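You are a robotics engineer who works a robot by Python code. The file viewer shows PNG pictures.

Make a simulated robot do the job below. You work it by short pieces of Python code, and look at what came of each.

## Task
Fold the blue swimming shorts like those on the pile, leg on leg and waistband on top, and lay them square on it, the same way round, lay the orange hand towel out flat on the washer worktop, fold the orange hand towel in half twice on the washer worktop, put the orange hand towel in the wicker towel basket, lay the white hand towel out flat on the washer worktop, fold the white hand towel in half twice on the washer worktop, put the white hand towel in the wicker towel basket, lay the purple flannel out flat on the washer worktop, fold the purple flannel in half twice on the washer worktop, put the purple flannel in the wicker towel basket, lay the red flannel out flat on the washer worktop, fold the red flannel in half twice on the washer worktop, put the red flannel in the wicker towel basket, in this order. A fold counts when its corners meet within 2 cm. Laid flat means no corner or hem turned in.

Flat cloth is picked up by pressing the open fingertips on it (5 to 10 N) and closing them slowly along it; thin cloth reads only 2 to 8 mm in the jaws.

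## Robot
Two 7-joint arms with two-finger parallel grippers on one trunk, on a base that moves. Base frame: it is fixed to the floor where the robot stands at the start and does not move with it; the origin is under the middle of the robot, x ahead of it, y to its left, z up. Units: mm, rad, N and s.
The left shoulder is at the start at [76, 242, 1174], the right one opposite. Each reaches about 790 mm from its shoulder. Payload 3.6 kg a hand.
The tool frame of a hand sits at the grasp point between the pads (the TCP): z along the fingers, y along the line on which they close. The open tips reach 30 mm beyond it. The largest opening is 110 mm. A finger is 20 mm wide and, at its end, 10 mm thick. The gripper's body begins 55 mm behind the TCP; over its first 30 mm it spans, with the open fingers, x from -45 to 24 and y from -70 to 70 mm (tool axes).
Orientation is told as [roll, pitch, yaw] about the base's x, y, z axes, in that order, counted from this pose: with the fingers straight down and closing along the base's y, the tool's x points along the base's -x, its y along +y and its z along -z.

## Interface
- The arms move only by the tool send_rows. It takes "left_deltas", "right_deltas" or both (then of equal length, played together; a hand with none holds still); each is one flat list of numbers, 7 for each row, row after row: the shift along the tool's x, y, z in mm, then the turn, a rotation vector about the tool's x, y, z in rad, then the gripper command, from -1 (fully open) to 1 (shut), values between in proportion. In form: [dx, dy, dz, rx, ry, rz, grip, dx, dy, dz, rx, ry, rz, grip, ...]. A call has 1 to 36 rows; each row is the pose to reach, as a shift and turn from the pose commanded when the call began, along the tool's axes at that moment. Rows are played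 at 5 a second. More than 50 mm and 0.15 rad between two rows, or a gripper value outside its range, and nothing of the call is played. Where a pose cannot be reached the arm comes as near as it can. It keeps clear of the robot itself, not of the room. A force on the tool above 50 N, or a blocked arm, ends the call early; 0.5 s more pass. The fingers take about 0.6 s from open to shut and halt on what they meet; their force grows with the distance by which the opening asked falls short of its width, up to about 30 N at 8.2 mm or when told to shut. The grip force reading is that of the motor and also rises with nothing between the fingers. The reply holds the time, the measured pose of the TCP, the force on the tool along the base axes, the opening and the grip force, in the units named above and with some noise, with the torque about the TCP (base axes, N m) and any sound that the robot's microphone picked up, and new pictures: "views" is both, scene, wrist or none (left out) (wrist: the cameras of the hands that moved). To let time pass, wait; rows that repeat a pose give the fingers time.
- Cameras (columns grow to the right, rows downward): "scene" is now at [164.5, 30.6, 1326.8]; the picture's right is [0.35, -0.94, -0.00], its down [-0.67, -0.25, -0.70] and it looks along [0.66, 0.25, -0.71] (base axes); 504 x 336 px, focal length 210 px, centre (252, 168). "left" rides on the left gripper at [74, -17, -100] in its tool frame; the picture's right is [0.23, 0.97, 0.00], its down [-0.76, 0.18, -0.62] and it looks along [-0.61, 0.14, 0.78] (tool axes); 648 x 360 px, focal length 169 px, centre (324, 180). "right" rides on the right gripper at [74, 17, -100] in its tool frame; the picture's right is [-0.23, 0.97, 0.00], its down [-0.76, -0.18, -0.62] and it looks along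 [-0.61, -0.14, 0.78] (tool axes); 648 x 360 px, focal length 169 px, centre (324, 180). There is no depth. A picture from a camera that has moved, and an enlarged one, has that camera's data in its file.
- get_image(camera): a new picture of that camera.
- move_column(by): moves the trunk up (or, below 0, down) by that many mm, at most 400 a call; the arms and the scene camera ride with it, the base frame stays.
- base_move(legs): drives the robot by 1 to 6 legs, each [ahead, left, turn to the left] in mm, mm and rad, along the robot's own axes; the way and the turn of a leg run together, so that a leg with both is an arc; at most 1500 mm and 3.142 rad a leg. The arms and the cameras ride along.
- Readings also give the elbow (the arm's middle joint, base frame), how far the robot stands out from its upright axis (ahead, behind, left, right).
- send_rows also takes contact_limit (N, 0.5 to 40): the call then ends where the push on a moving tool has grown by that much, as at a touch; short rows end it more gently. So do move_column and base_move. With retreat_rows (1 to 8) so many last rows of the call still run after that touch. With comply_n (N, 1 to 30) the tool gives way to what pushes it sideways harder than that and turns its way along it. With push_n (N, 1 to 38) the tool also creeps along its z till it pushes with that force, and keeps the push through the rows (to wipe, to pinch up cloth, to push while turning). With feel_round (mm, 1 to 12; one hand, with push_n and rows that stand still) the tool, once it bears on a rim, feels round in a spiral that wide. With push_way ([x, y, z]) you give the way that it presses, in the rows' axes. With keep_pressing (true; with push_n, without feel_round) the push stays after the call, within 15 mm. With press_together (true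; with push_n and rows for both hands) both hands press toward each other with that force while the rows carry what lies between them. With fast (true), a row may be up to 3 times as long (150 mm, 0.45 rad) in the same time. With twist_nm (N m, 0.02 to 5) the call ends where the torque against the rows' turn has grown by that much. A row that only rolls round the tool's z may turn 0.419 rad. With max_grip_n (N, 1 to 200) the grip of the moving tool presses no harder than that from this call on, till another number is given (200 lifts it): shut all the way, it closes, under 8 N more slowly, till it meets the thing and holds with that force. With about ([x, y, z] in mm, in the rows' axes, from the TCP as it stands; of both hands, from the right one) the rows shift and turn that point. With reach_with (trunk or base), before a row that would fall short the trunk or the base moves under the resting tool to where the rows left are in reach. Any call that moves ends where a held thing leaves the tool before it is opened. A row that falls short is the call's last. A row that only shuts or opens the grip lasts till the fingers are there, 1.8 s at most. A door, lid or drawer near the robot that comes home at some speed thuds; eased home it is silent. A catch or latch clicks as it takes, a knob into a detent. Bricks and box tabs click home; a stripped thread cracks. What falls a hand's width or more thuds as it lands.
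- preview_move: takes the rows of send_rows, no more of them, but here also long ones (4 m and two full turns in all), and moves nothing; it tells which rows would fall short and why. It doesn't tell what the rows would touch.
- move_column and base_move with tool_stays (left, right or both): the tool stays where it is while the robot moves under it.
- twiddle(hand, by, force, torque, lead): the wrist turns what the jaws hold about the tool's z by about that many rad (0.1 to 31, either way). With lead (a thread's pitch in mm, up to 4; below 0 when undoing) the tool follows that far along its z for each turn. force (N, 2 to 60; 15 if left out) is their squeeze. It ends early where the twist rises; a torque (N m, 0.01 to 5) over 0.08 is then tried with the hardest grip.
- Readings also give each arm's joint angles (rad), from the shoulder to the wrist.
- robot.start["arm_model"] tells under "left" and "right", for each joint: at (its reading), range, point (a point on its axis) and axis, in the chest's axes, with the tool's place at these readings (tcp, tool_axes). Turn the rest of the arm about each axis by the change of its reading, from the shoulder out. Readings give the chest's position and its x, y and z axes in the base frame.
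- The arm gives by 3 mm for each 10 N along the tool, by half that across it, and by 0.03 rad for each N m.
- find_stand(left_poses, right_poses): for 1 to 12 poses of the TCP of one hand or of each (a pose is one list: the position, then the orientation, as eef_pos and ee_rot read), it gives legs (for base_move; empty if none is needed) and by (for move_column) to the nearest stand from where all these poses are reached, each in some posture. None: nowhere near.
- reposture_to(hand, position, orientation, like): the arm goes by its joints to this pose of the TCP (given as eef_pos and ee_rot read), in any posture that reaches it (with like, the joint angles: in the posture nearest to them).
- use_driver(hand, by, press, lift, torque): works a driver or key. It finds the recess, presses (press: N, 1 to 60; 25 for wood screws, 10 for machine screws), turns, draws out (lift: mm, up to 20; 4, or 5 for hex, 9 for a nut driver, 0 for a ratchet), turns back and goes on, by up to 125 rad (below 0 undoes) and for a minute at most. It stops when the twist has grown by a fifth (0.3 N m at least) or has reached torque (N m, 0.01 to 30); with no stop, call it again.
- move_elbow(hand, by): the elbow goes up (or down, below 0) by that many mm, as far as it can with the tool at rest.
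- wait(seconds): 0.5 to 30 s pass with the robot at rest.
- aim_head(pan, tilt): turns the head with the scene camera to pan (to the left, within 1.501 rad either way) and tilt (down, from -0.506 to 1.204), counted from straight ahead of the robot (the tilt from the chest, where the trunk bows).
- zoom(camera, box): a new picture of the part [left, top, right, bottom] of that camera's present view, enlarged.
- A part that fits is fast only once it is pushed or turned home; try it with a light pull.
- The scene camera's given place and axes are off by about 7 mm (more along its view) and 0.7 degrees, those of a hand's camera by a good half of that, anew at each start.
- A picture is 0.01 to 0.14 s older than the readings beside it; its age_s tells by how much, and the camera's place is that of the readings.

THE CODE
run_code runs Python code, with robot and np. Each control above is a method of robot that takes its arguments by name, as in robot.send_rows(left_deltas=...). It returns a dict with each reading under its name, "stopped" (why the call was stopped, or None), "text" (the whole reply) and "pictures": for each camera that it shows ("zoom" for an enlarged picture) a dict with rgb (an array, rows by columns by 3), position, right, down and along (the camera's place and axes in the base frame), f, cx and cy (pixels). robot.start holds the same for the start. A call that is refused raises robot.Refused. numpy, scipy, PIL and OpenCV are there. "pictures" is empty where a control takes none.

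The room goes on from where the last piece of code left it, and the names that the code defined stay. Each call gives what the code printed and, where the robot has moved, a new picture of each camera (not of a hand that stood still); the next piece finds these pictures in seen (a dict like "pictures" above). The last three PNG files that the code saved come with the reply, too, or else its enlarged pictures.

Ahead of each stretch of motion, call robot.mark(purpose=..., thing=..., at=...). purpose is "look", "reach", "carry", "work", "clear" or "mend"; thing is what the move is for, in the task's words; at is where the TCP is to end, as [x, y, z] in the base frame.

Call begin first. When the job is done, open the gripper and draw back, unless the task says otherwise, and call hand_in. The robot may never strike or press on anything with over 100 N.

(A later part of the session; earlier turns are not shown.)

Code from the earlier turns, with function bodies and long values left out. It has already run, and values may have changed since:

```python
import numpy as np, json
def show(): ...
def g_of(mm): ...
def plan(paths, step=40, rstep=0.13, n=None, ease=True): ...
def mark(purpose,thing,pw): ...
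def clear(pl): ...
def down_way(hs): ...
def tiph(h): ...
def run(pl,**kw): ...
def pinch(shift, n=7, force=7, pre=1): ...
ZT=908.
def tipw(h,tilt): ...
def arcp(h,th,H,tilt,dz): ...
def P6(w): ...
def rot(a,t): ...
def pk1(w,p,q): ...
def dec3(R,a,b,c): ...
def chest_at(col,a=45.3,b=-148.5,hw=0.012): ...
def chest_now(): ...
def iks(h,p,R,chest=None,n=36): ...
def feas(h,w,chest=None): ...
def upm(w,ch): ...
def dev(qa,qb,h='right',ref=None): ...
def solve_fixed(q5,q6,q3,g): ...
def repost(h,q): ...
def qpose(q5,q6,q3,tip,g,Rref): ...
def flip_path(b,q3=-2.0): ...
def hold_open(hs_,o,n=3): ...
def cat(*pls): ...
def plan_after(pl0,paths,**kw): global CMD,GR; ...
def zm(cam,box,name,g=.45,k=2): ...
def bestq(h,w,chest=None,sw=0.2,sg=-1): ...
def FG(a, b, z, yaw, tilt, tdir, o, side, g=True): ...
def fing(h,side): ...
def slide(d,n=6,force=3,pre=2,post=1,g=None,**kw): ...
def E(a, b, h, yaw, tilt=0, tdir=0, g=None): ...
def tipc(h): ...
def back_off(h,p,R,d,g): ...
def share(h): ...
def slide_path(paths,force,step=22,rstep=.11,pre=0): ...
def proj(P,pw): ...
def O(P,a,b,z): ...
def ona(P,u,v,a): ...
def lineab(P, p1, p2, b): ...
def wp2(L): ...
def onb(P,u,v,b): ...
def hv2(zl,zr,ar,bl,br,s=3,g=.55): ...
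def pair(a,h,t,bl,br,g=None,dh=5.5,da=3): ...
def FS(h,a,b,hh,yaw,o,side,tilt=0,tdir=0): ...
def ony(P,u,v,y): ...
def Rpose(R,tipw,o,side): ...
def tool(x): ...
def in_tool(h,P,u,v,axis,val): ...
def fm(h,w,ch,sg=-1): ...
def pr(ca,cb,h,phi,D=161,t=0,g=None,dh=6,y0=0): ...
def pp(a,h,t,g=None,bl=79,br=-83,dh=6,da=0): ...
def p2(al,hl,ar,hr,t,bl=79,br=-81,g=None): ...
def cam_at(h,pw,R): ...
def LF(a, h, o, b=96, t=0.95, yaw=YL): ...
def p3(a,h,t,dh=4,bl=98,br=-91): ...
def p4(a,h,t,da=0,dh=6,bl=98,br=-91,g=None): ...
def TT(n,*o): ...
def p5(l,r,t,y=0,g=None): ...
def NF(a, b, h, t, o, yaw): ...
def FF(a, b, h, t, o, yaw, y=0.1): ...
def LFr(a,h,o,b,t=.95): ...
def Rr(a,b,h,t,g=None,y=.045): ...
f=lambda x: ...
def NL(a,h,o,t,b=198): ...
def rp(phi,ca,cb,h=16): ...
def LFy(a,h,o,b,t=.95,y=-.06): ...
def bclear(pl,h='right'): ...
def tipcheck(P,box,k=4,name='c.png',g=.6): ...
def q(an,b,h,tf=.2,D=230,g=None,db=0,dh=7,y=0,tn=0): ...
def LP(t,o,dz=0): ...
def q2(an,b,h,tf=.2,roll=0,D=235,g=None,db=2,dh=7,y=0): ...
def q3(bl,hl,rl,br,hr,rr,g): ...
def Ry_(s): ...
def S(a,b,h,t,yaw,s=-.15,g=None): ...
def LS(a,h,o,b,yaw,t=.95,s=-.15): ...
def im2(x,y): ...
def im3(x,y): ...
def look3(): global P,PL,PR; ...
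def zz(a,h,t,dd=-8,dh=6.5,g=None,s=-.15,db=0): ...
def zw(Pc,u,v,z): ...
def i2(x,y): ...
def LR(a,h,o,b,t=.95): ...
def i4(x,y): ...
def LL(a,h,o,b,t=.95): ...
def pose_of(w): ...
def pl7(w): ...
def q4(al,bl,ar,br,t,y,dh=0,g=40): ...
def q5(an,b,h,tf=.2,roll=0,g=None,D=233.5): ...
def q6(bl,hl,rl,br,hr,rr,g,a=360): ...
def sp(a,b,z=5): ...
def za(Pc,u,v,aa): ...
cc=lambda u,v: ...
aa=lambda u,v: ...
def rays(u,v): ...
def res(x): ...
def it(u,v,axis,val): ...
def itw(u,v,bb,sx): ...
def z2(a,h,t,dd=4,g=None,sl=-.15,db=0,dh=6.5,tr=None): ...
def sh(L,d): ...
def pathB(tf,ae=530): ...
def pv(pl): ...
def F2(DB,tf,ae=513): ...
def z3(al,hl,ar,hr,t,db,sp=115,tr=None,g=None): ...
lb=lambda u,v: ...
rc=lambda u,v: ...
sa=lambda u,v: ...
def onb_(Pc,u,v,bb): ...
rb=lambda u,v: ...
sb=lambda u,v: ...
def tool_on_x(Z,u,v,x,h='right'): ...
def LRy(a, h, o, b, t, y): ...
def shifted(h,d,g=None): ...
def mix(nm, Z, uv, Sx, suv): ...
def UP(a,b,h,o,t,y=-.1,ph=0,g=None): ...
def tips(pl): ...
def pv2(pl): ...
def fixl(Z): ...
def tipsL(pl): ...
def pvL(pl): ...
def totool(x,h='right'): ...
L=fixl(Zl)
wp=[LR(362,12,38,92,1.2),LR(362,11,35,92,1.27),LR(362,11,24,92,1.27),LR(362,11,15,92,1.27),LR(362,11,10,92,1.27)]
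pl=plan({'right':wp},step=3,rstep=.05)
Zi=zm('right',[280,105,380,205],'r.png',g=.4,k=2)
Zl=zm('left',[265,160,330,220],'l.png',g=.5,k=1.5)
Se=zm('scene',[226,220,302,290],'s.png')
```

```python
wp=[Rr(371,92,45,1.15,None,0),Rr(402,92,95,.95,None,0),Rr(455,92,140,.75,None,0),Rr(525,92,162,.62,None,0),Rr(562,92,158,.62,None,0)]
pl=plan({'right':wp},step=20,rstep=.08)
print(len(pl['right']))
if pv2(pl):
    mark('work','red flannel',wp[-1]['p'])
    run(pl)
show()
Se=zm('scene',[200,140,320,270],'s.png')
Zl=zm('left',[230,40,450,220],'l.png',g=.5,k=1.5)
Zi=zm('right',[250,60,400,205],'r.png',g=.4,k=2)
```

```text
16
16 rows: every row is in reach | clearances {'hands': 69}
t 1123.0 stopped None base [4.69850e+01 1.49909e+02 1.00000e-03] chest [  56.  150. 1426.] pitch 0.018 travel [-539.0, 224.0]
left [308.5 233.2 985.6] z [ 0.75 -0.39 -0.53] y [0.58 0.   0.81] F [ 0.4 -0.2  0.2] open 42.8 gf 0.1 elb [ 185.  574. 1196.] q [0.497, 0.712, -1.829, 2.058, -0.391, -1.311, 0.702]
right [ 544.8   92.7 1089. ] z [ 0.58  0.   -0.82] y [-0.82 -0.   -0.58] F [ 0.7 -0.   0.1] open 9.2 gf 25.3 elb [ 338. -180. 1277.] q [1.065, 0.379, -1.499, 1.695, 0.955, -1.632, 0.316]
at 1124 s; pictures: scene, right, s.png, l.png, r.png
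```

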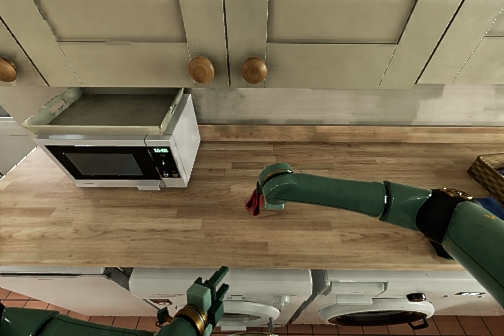

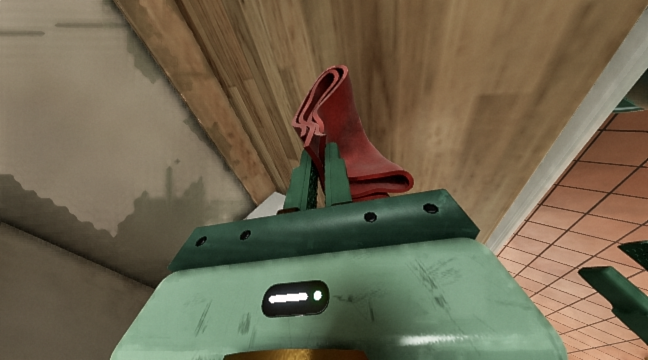

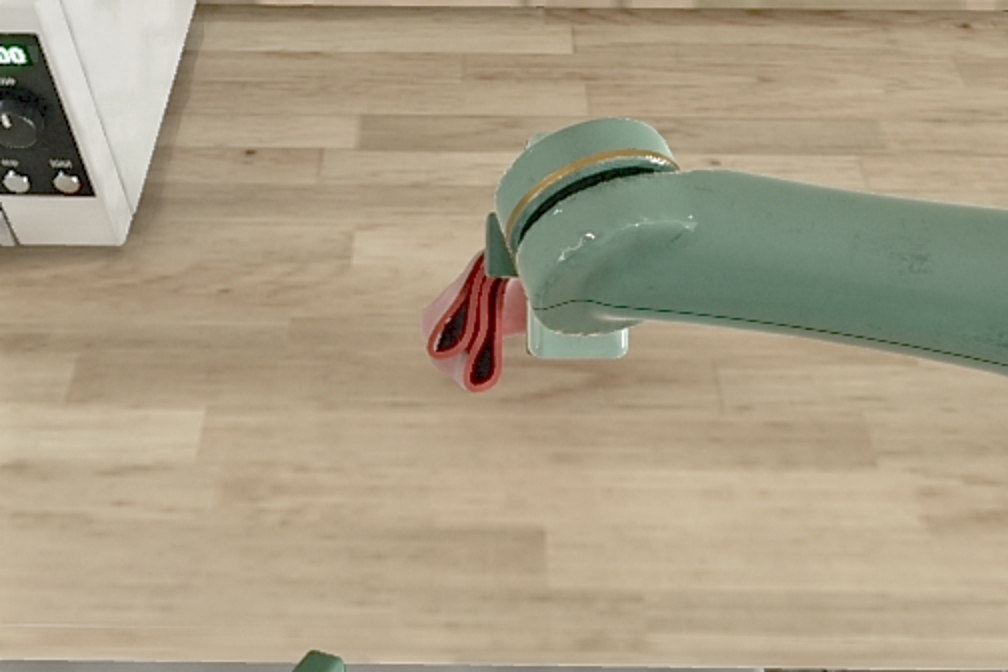

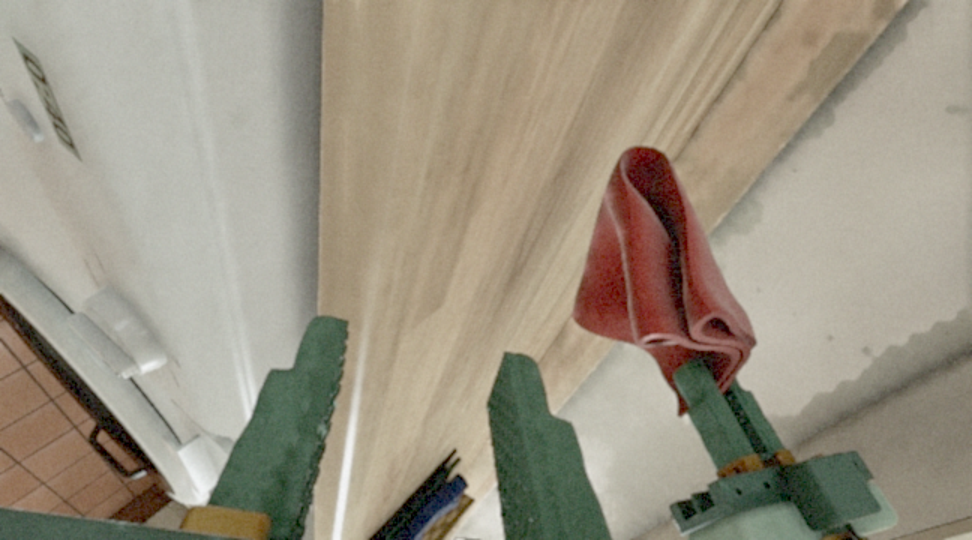

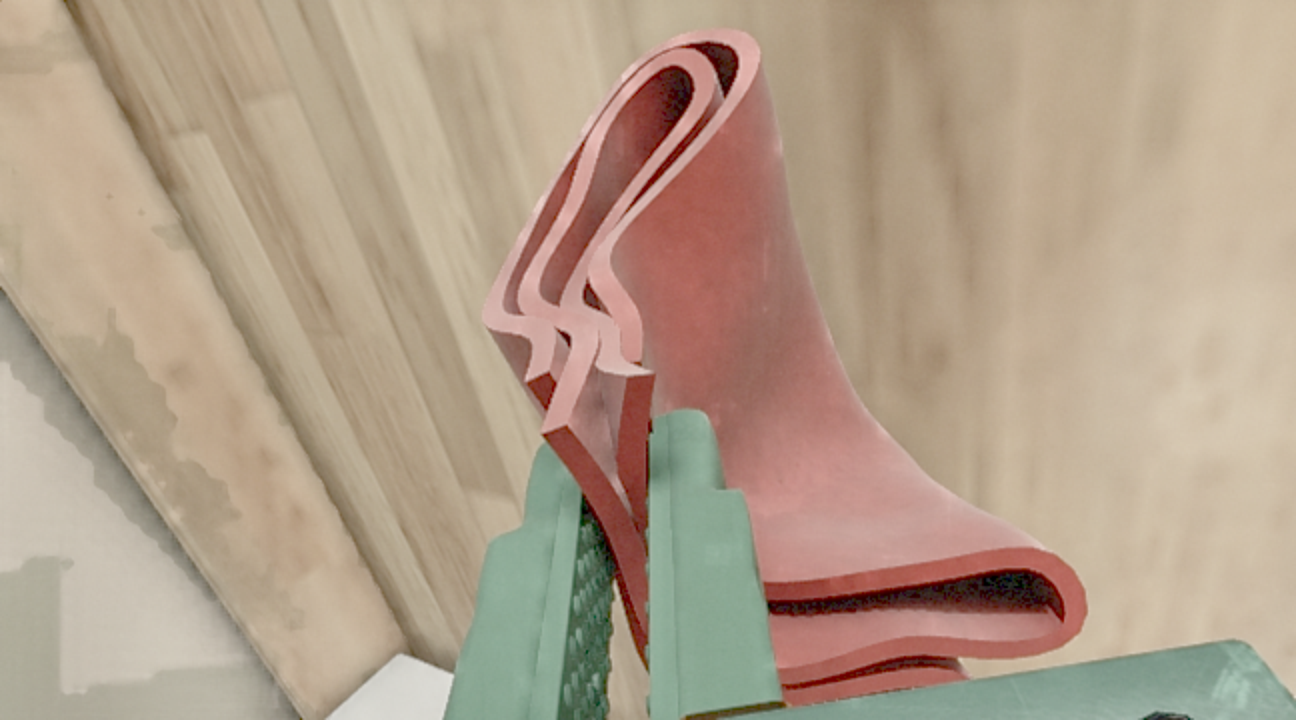

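```python
L=fixl(Zl)
TT('lower loop',(Zi,1080,600),(Se,480,388))
TT('lower loop L',(L,640,343),(Se,480,388))
TT('lower loop L2',(L,578,318),(Se,480,388))
TT('upper loop',(L,700,325),(Se,433,355))
TT('upper loop b',(L,640,343),(Se,433,355))
TT('bottom left',(L,640,150),(Se,424,325))
TT('bottom',(L,640,150),(Zi,780,160))
TT('foldR',(L,578,318),(Zi,745,35))
print([onb_(Zi,745,35,bb) for bb in (66,75,85,95)])
Zl2=zm('left',[350,75,415,175],'l.png',g=.45,k=2)
Se2=zm('scene',[240,185,275,222],'s.png')
```

```text
lower loop [498.9 141.5 108.7] [0.8 0.8]
lower loop L [495.  139.5 110.1] [2.6 2.6]
lower loop L2 [504.7 131.4  77.1] [14.3 14.3]
upper loop [505.5 165.8 127.5] [3.9 3.9]
upper loop b [499.3 155.7 116.8] [19.1 19.1]
bottom left [592.9 176.1  32.2] [3.9 3.9]
bottom [642.5 113.3   0.8] [34. 34.]
foldR [586.2  40.7  61.6] [1.6 1.6]
[array([ 700.6,   66. , -127.9]), array([ 742.6,   75. , -198.2]), array([ 789.3,   85. , -276.5]), array([ 835.9,   95. , -354.7])]
at 1124 s; pictures: l.png, s.png
```

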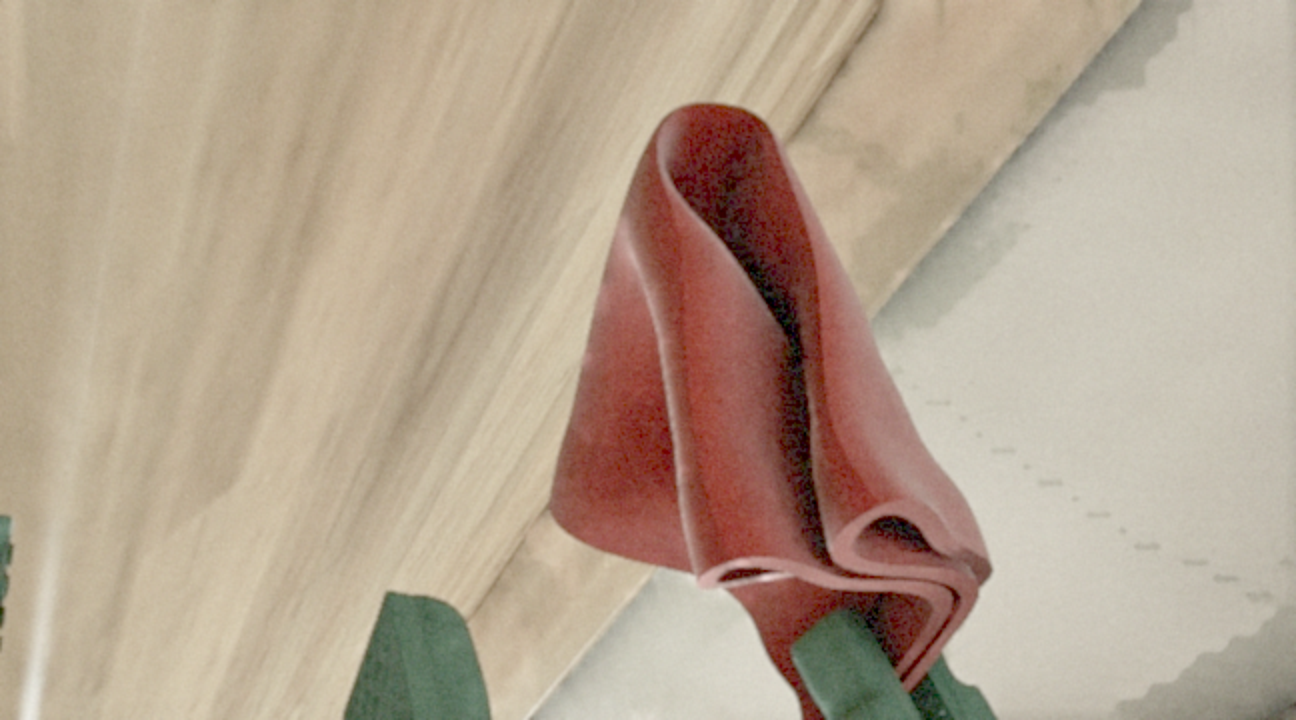

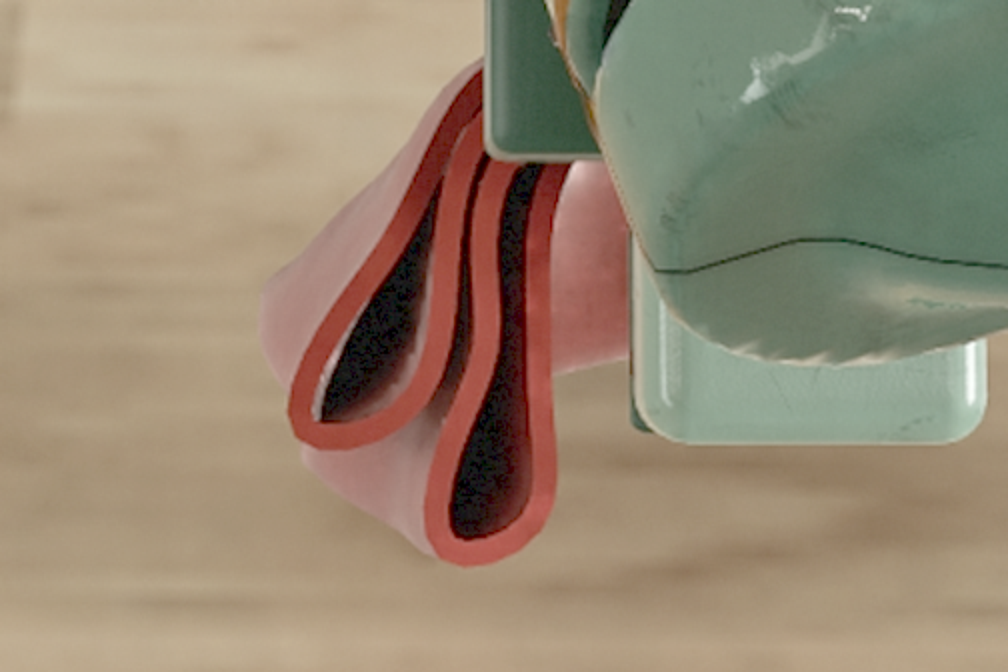

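```python
wp=[Rr(553,92,135,.66,None,0),Rr(522,85,115,.78,None,0),Rr(488,77,87,.96,None,0)]
pl=plan({'right':wp},step=16,rstep=.07)
if pv2(pl):
    mark('work','red flannel',Rr(430,70,22,1.4,None,0)['p'])
    run(pl)
Se=zm('scene',[215,170,305,260],'s.png')
Zl=zm('left',[290,60,420,180],'l.png',g=.45,k=2)
```

```text
9 rows: every row is in reach | clearances {}
at 1127 s; pictures: scene, right, s.png, l.png
```

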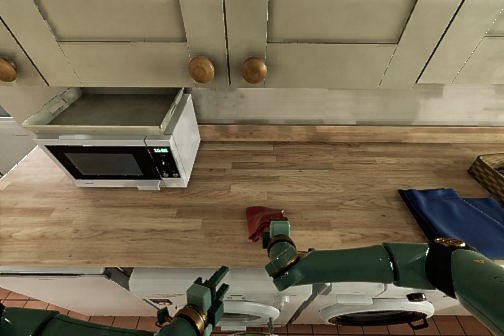

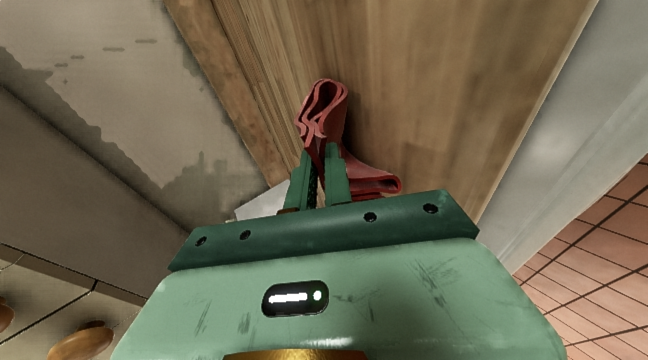

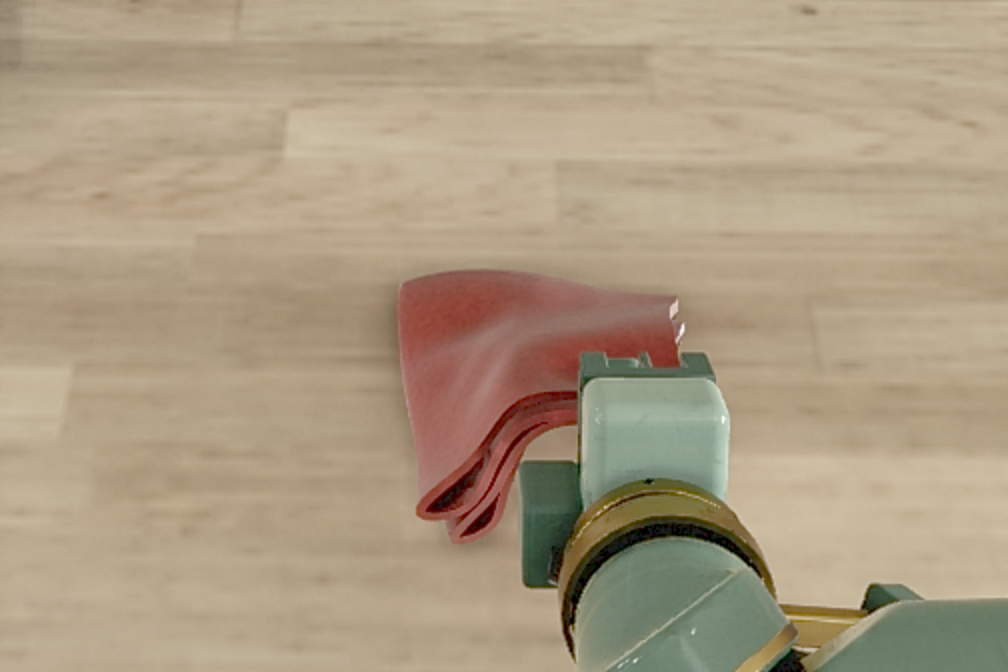

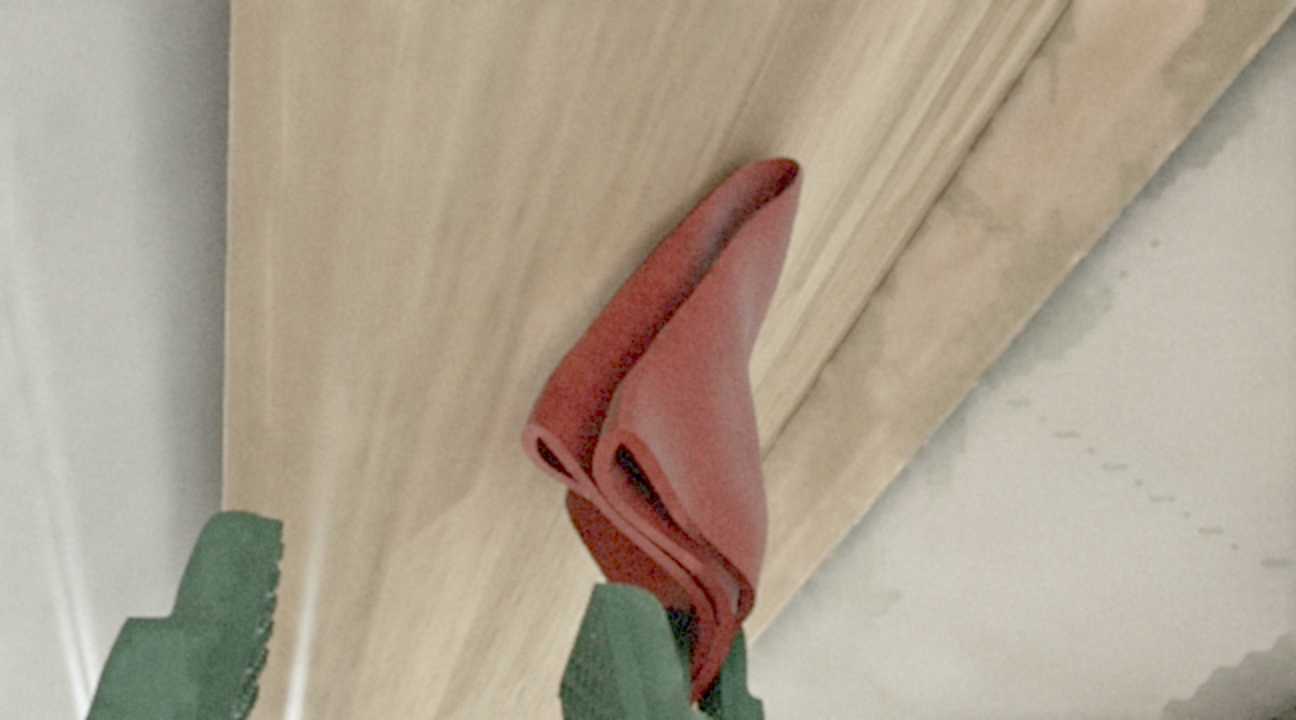

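```python
L=fixl(Zl)
TT('lower loop',(L,530,432),(Se,458,541))
TT('upper loop',(L,612,437),(Se,420,514))
TT('fold left',(L,795,165),(Se,402,288))
print(zw(Se,675,300,20))
```

```text
lower loop [450.3 143.8  16.8] [2.8 2.8]
upper loop [452.  159.7  38.5] [3.1 3.1]
fold left [583.  170.9  11.3] [2.2 2.2]
[572.7  40.1  20. ]
at 1127 s; pictures: none, as the robot has not moved
```

```python
wp=[Rr(460,61,57,1.15,None,0),Rr(441,50,34,1.32,None,0),Rr(430,45,22,1.4,None,0)]
pl=plan({'right':wp},step=14,rstep=.07)
if pv2(pl):
    run(pl)
show()
Se=zm('scene',[235,195,315,265],'s.png')
Zl=zm('left',[290,60,420,180],'l.png',g=.45,k=2)
Zi=zm('right',[270,85,380,185],'r.png',g=.4,k=2)
```

```text
9 rows: every row is in reach | clearances {('right', 'top'): 4}
t 1129.1 stopped None base [4.69850e+01 1.49909e+02 1.00000e-03] chest [  55.  150. 1425.] pitch 0.018 travel [-539.0, 224.0]
left [308.4 233.3 985.7] z [ 0.75 -0.39 -0.53] y [0.58 0.   0.81] F [ 0.3 -0.1  0.2] open 42.8 gf 0.0 elb [ 185.  575. 1196.] q [0.497, 0.712, -1.827, 2.061, -0.389, -1.312, 0.7]
right [399.4  44.9 934. ] z [ 0.99  0.   -0.17] y [-0.17  0.   -0.99] F [ 1.  -0.   0.6] open 9.2 gf 25.1 elb [ 211. -176. 1155.] q [0.51, 0.363, -1.887, 1.403, -0.382, -1.826, 1.192]
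at 1129 s; pictures: scene, right, s.png, l.png, r.png
```

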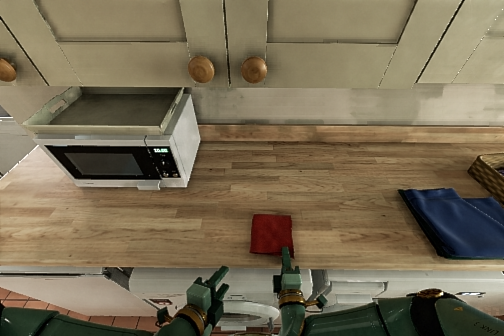

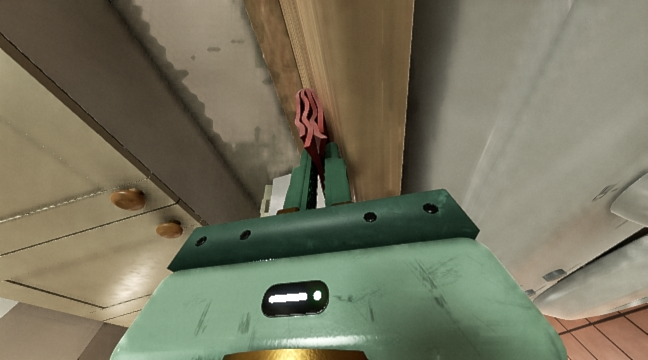

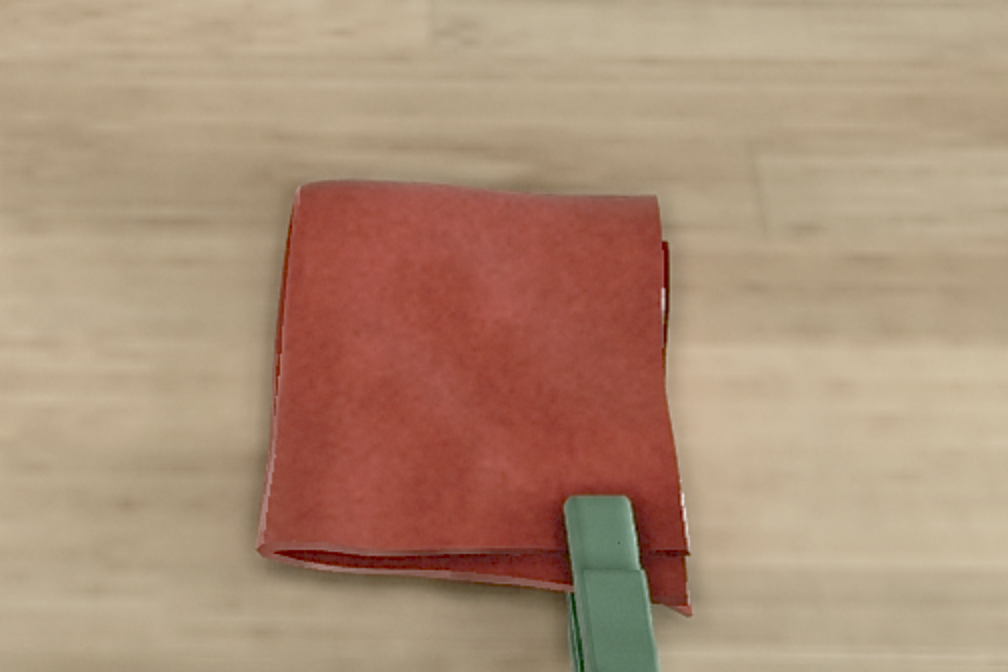

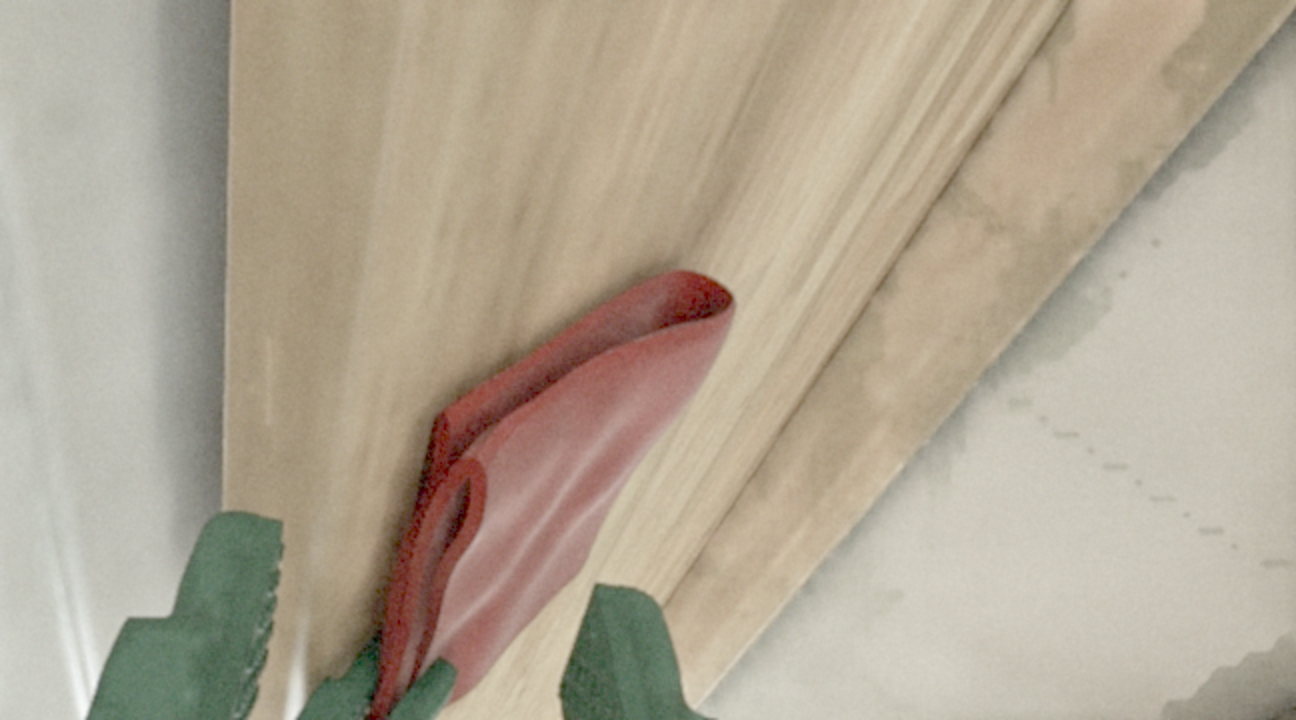

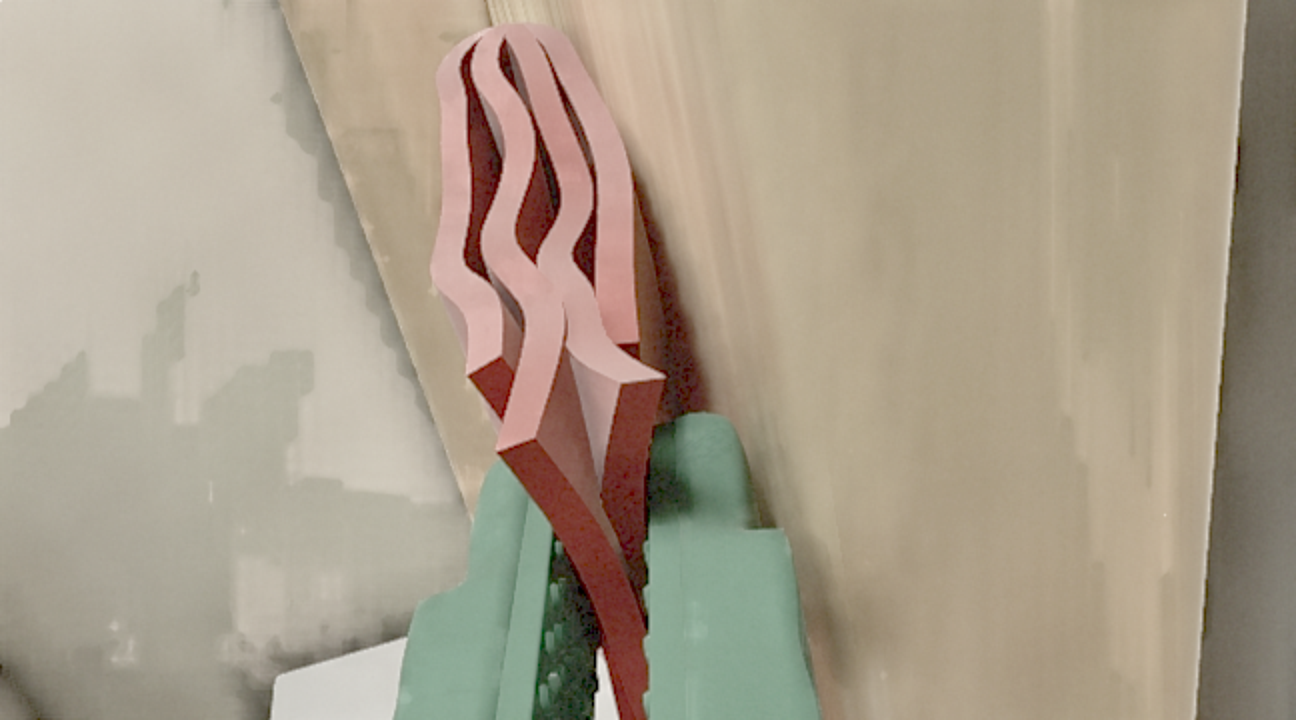

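```python
print(fing('right',1)-[0,0,ZT])
wp=[LR(429.2,17.5,14,45,1.4),LR(429,17,28,45,1.4),LR(420,16.5,32,45,1.4),LR(402,18,32,45,1.38),LR(378,26,30,45,1.28)]
pl=plan({'right':wp},step=7,rstep=.05)
tips(pl)
if pv2(pl):
    mark('clear','red flannel',wp[-1]['p'])
    run(pl)
Se=zm('scene',[235,195,315,265],'s.png')
Zl=zm('left',[290,70,400,190],'l.png',g=.45,k=2)
Zi=zm('right',[270,70,380,170],'r.png',g=.4,k=2)
```

```text
[428.2  45.   16.3]
low [429.  45.  18.] up [432.  45.  35.] 18
low [428.  45.  17.] up [433.  45.  46.] 29
low [420.  45.  17.] up [425.  45.  48.] 32
low [413.  45.  17.] up [418.  45.  49.] 32
low [406.  45.  18.] up [412.  45.  49.] 32
low [399.  45.  18.] up [405.  45.  50.] 32
low [392.  45.  20.] up [399.  45.  50.] 31
low [385.  45.  23.] up [393.  45.  52.] 31
low [380.  45.  25.] up [389.  45.  54.] 30
low [378.  45.  26.] up [387.  45.  55.] 30
10 rows: every row is in reach | clearances {}
at 1131 s; pictures: scene, right, s.png, l.png, r.png
```

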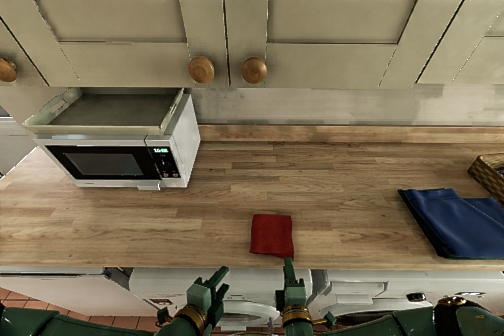

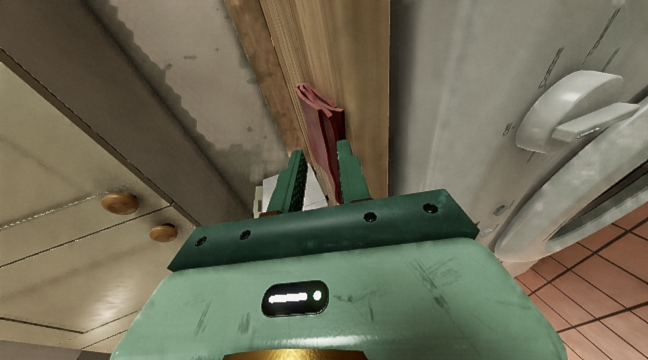

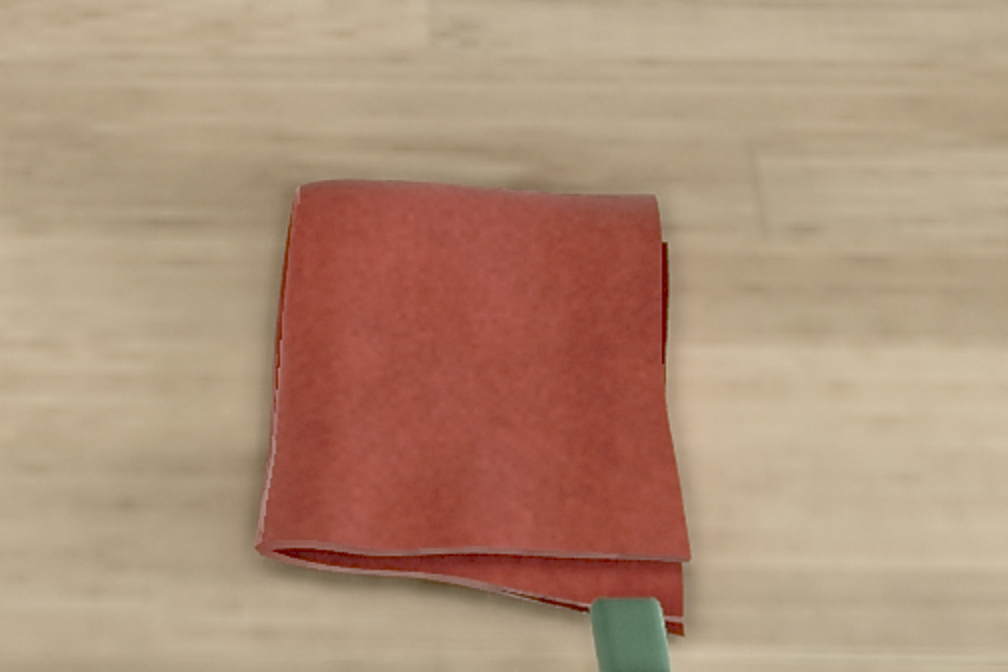

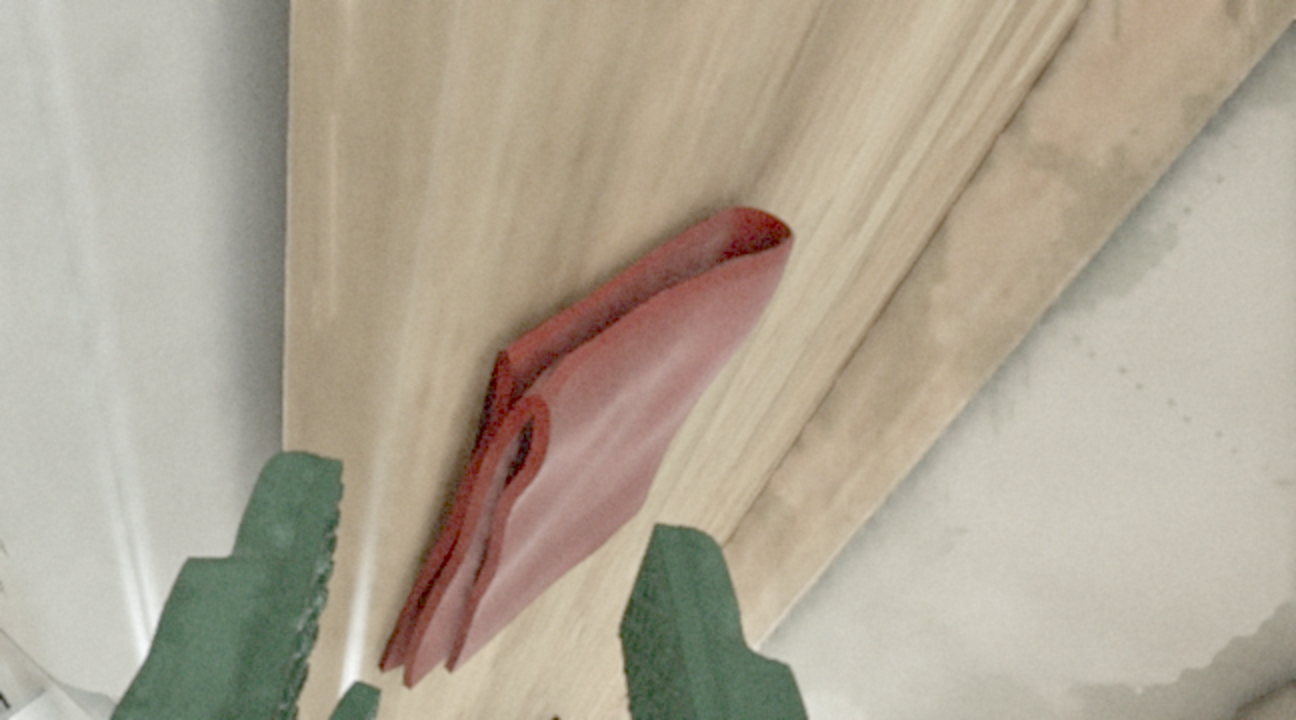

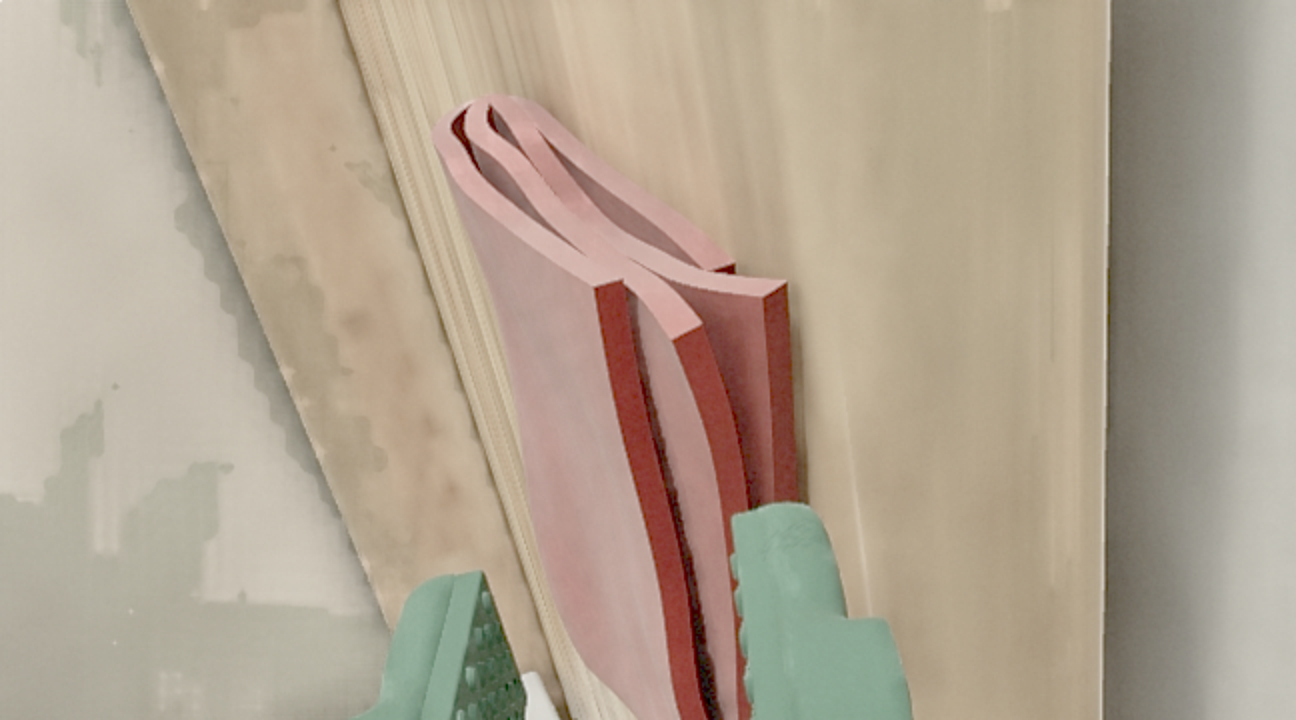

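```python
Sz=zm('scene',[282,246,300,262],'s.png',g=.45,k=2)
Lz=zm('left',[312,165,338,190],'l.png',g=.45,k=2)
Rz_=zm('right',[315,98,355,126],'r.png',g=.4,k=2)
```

```text
at 1131 s; pictures: s.png, l.png, r.png
```

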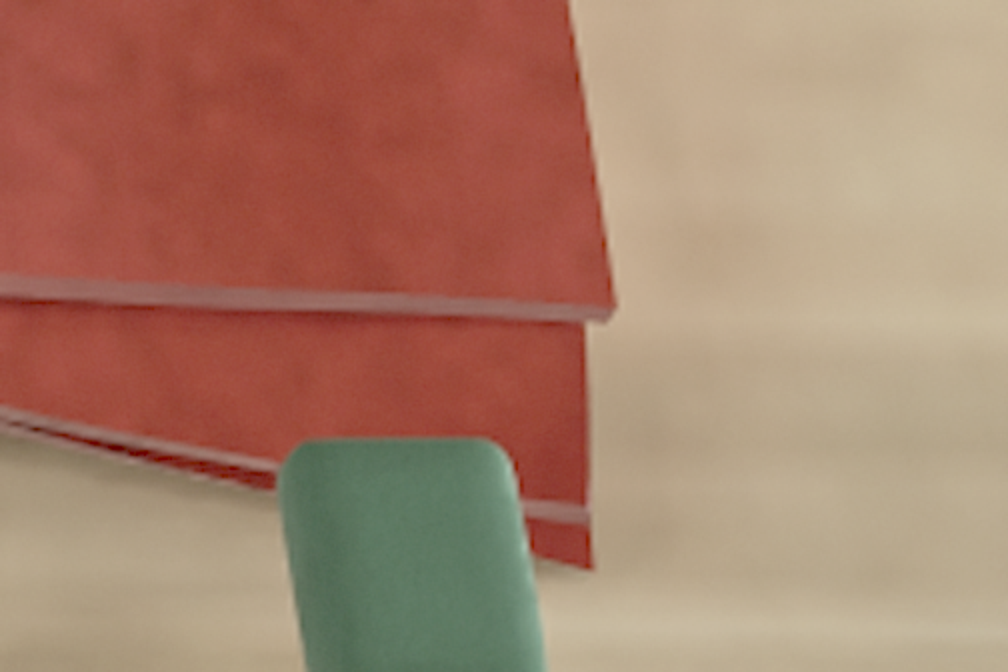

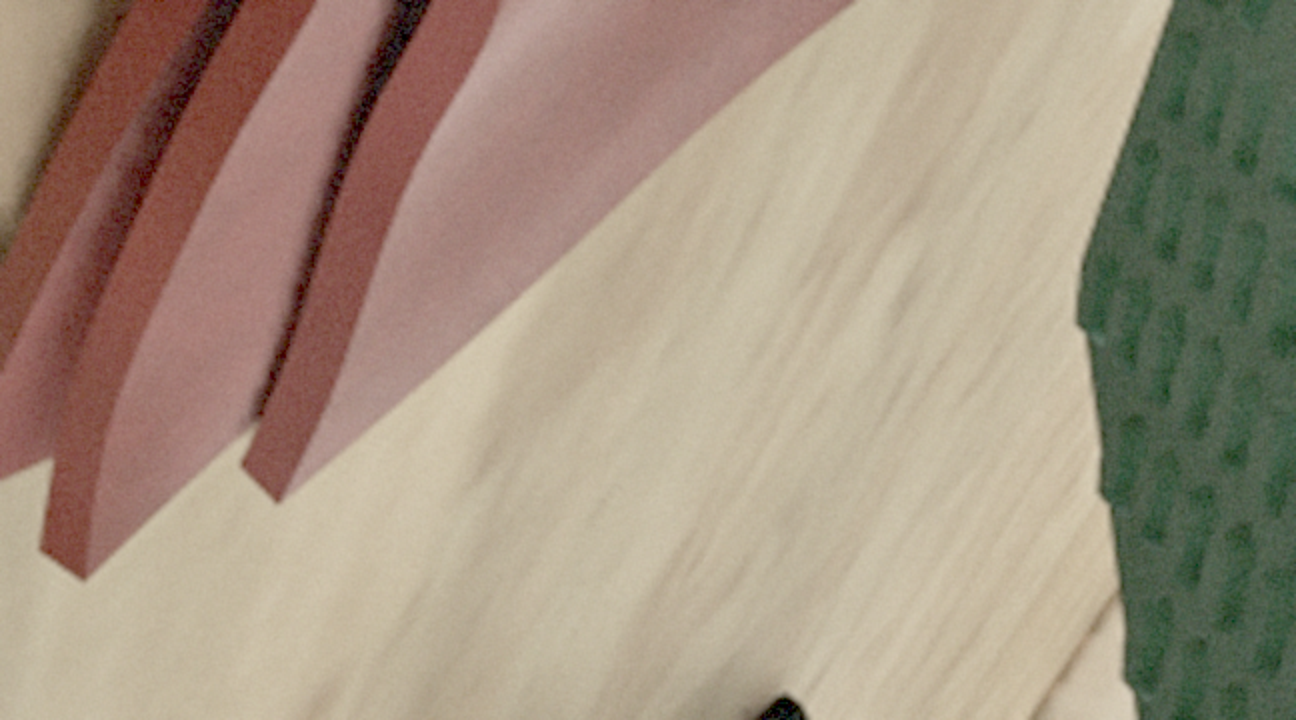

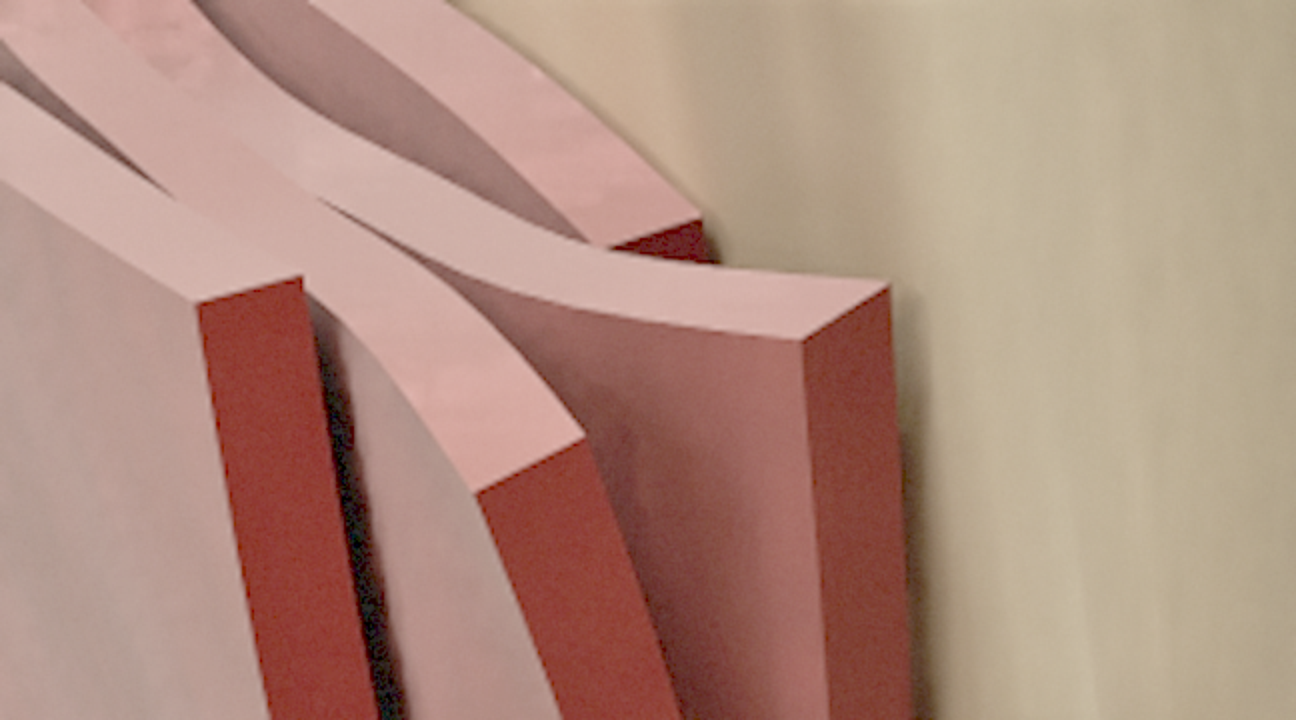

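```python
import itertools
L=fixl(Zl);L2=fixl(Lz)
C={}
C['OU']=TT('OU',(Rz_,251,288),(Sz,613,313))
C['IU']=TT('IU',(Rz_,531,463),(Sz,589,517))
C['T']=TT('T',(Rz_,846,311),(Sz,594,569))
C2={}
C2['OU']=TT('OU3',(Rz_,251,288),(Sz,613,313),(L2,260,483))
C2['IU']=TT('IU3',(Rz_,531,463),(Sz,589,517),(L2,63,565))
C2['T']=TT('T3',(Rz_,846,311),(Sz,594,569),(L,383,668))
print('B',[zw(Rz_,652,233,z) for z in (5,6,7,8)], [onb_(Rz_,652,233,b) for b in (16,18,20,22)])
for D in (C,C2):
    for p,q in itertools.combinations(D,2):
        d=D[p]-D[q];print(p,q,np.hypot(d[0],d[1]).round(1),np.linalg.norm(d).round(1))
```

```text
OU [416.1  18.2  25.7] [2.9 2.9]
IU [398.9  22.   21.1] [3.2 3.2]
T [398.4  20.2   9.4] [2.9 2.9]
OU3 [413.9  17.5  24.2] [4.  3.5 4.1]
IU3 [396.5  21.3  19.7] [4.3 3.6 4.2]
T3 [396.4  19.7   8. ] [4.1 3.1 3.8]
B [array([437.5,  24.4,   5. ]), array([434.3,  23.5,   6. ]), array([431. ,  22.5,   7. ]), array([427.7,  21.5,   8. ])] [array([409.1,  16. ,  13.6]), array([415.9,  18. ,  11.6]), array([422.6,  20. ,   9.5]), array([429.4,  22. ,   7.5])]
OU IU 17.6 18.2
OU T 17.8 24.2
IU T 1.9 11.9
OU IU 17.8 18.3
OU T 17.6 23.9
IU T 1.6 11.8
at 1131 s; pictures: none, as the robot has not moved
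```

```python
R1=Rz_;Z1=Zi
wp=[Rr(395,38,62,1.15,18,0),Rr(432,34,72,1.0,8,0)]
pl=plan({'right':wp},step=20,rstep=.08)
tips(pl)
if pv2(pl):
    mark('reach','red flannel',Rr(487,85,24,.55,0,0)['p'])
    run(pl)
Zi=zm('right',[290,60,440,200],'r.png',g=.4,k=2)
```

```text
low [380.  43.  36.] up [389.  43.  61.] 26
low [387.  39.  49.] up [395.  39.  68.] 21
low [397.  37.  58.] up [404.  37.  72.] 16
low [411.  35.  65.] up [417.  35.  75.] 12
low [423.  34.  68.] up [428.  34.  76.] 9
low [430.  34.  69.] up [434.  34.  75.] 8
6 rows: every row is in reach | clearances {}
at 1133 s; pictures: scene, right, r.png
```

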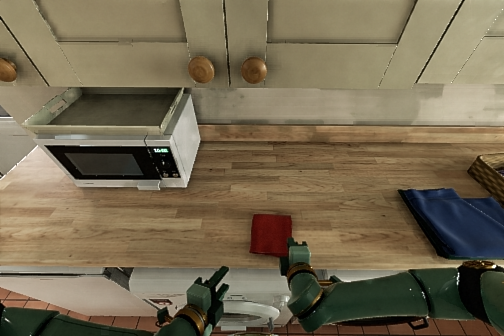

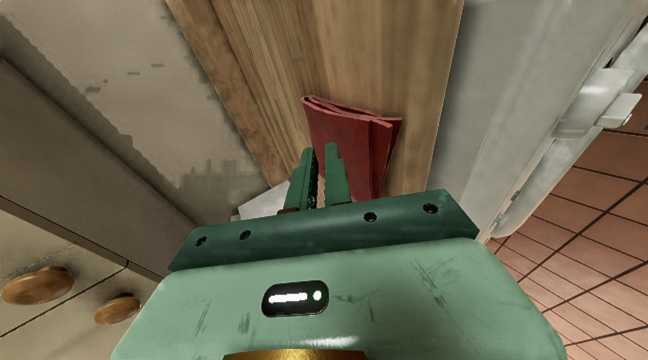

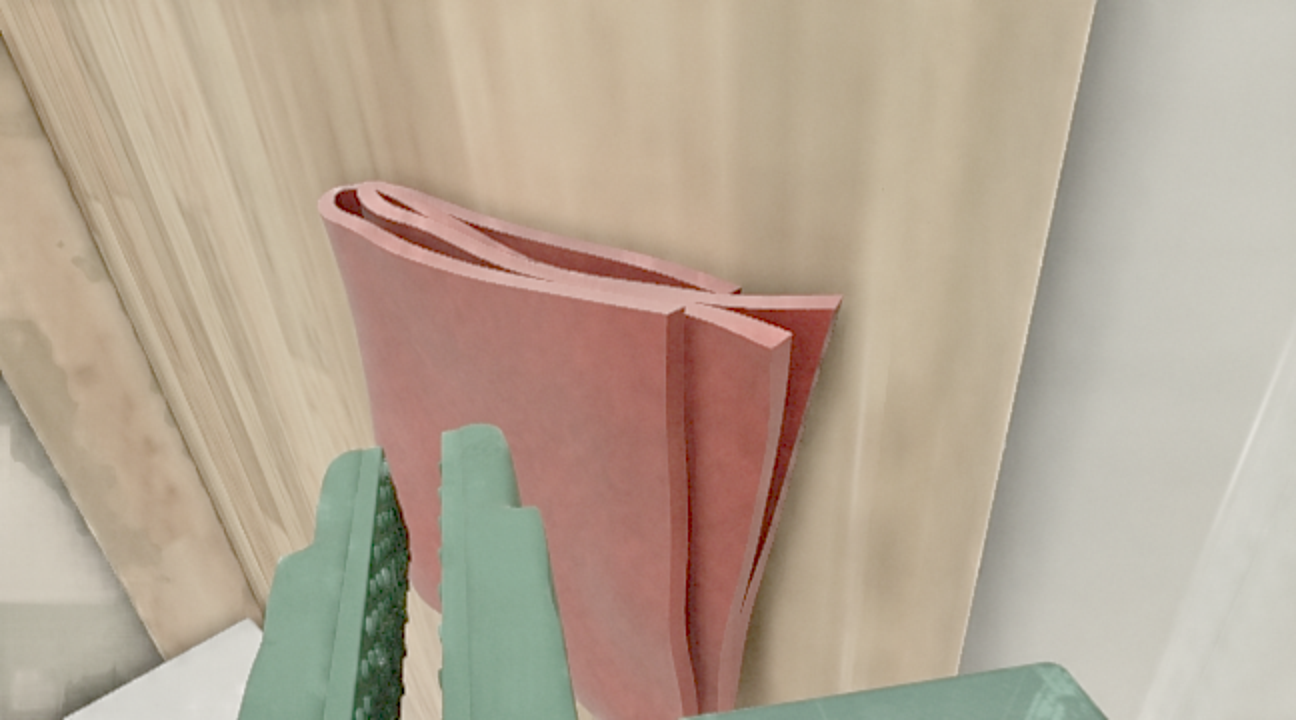

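```python
R2=zm('right',[362,106,410,133],'r.png',g=.4,k=2)
```

```text
at 1133 s; pictures: r.png
```

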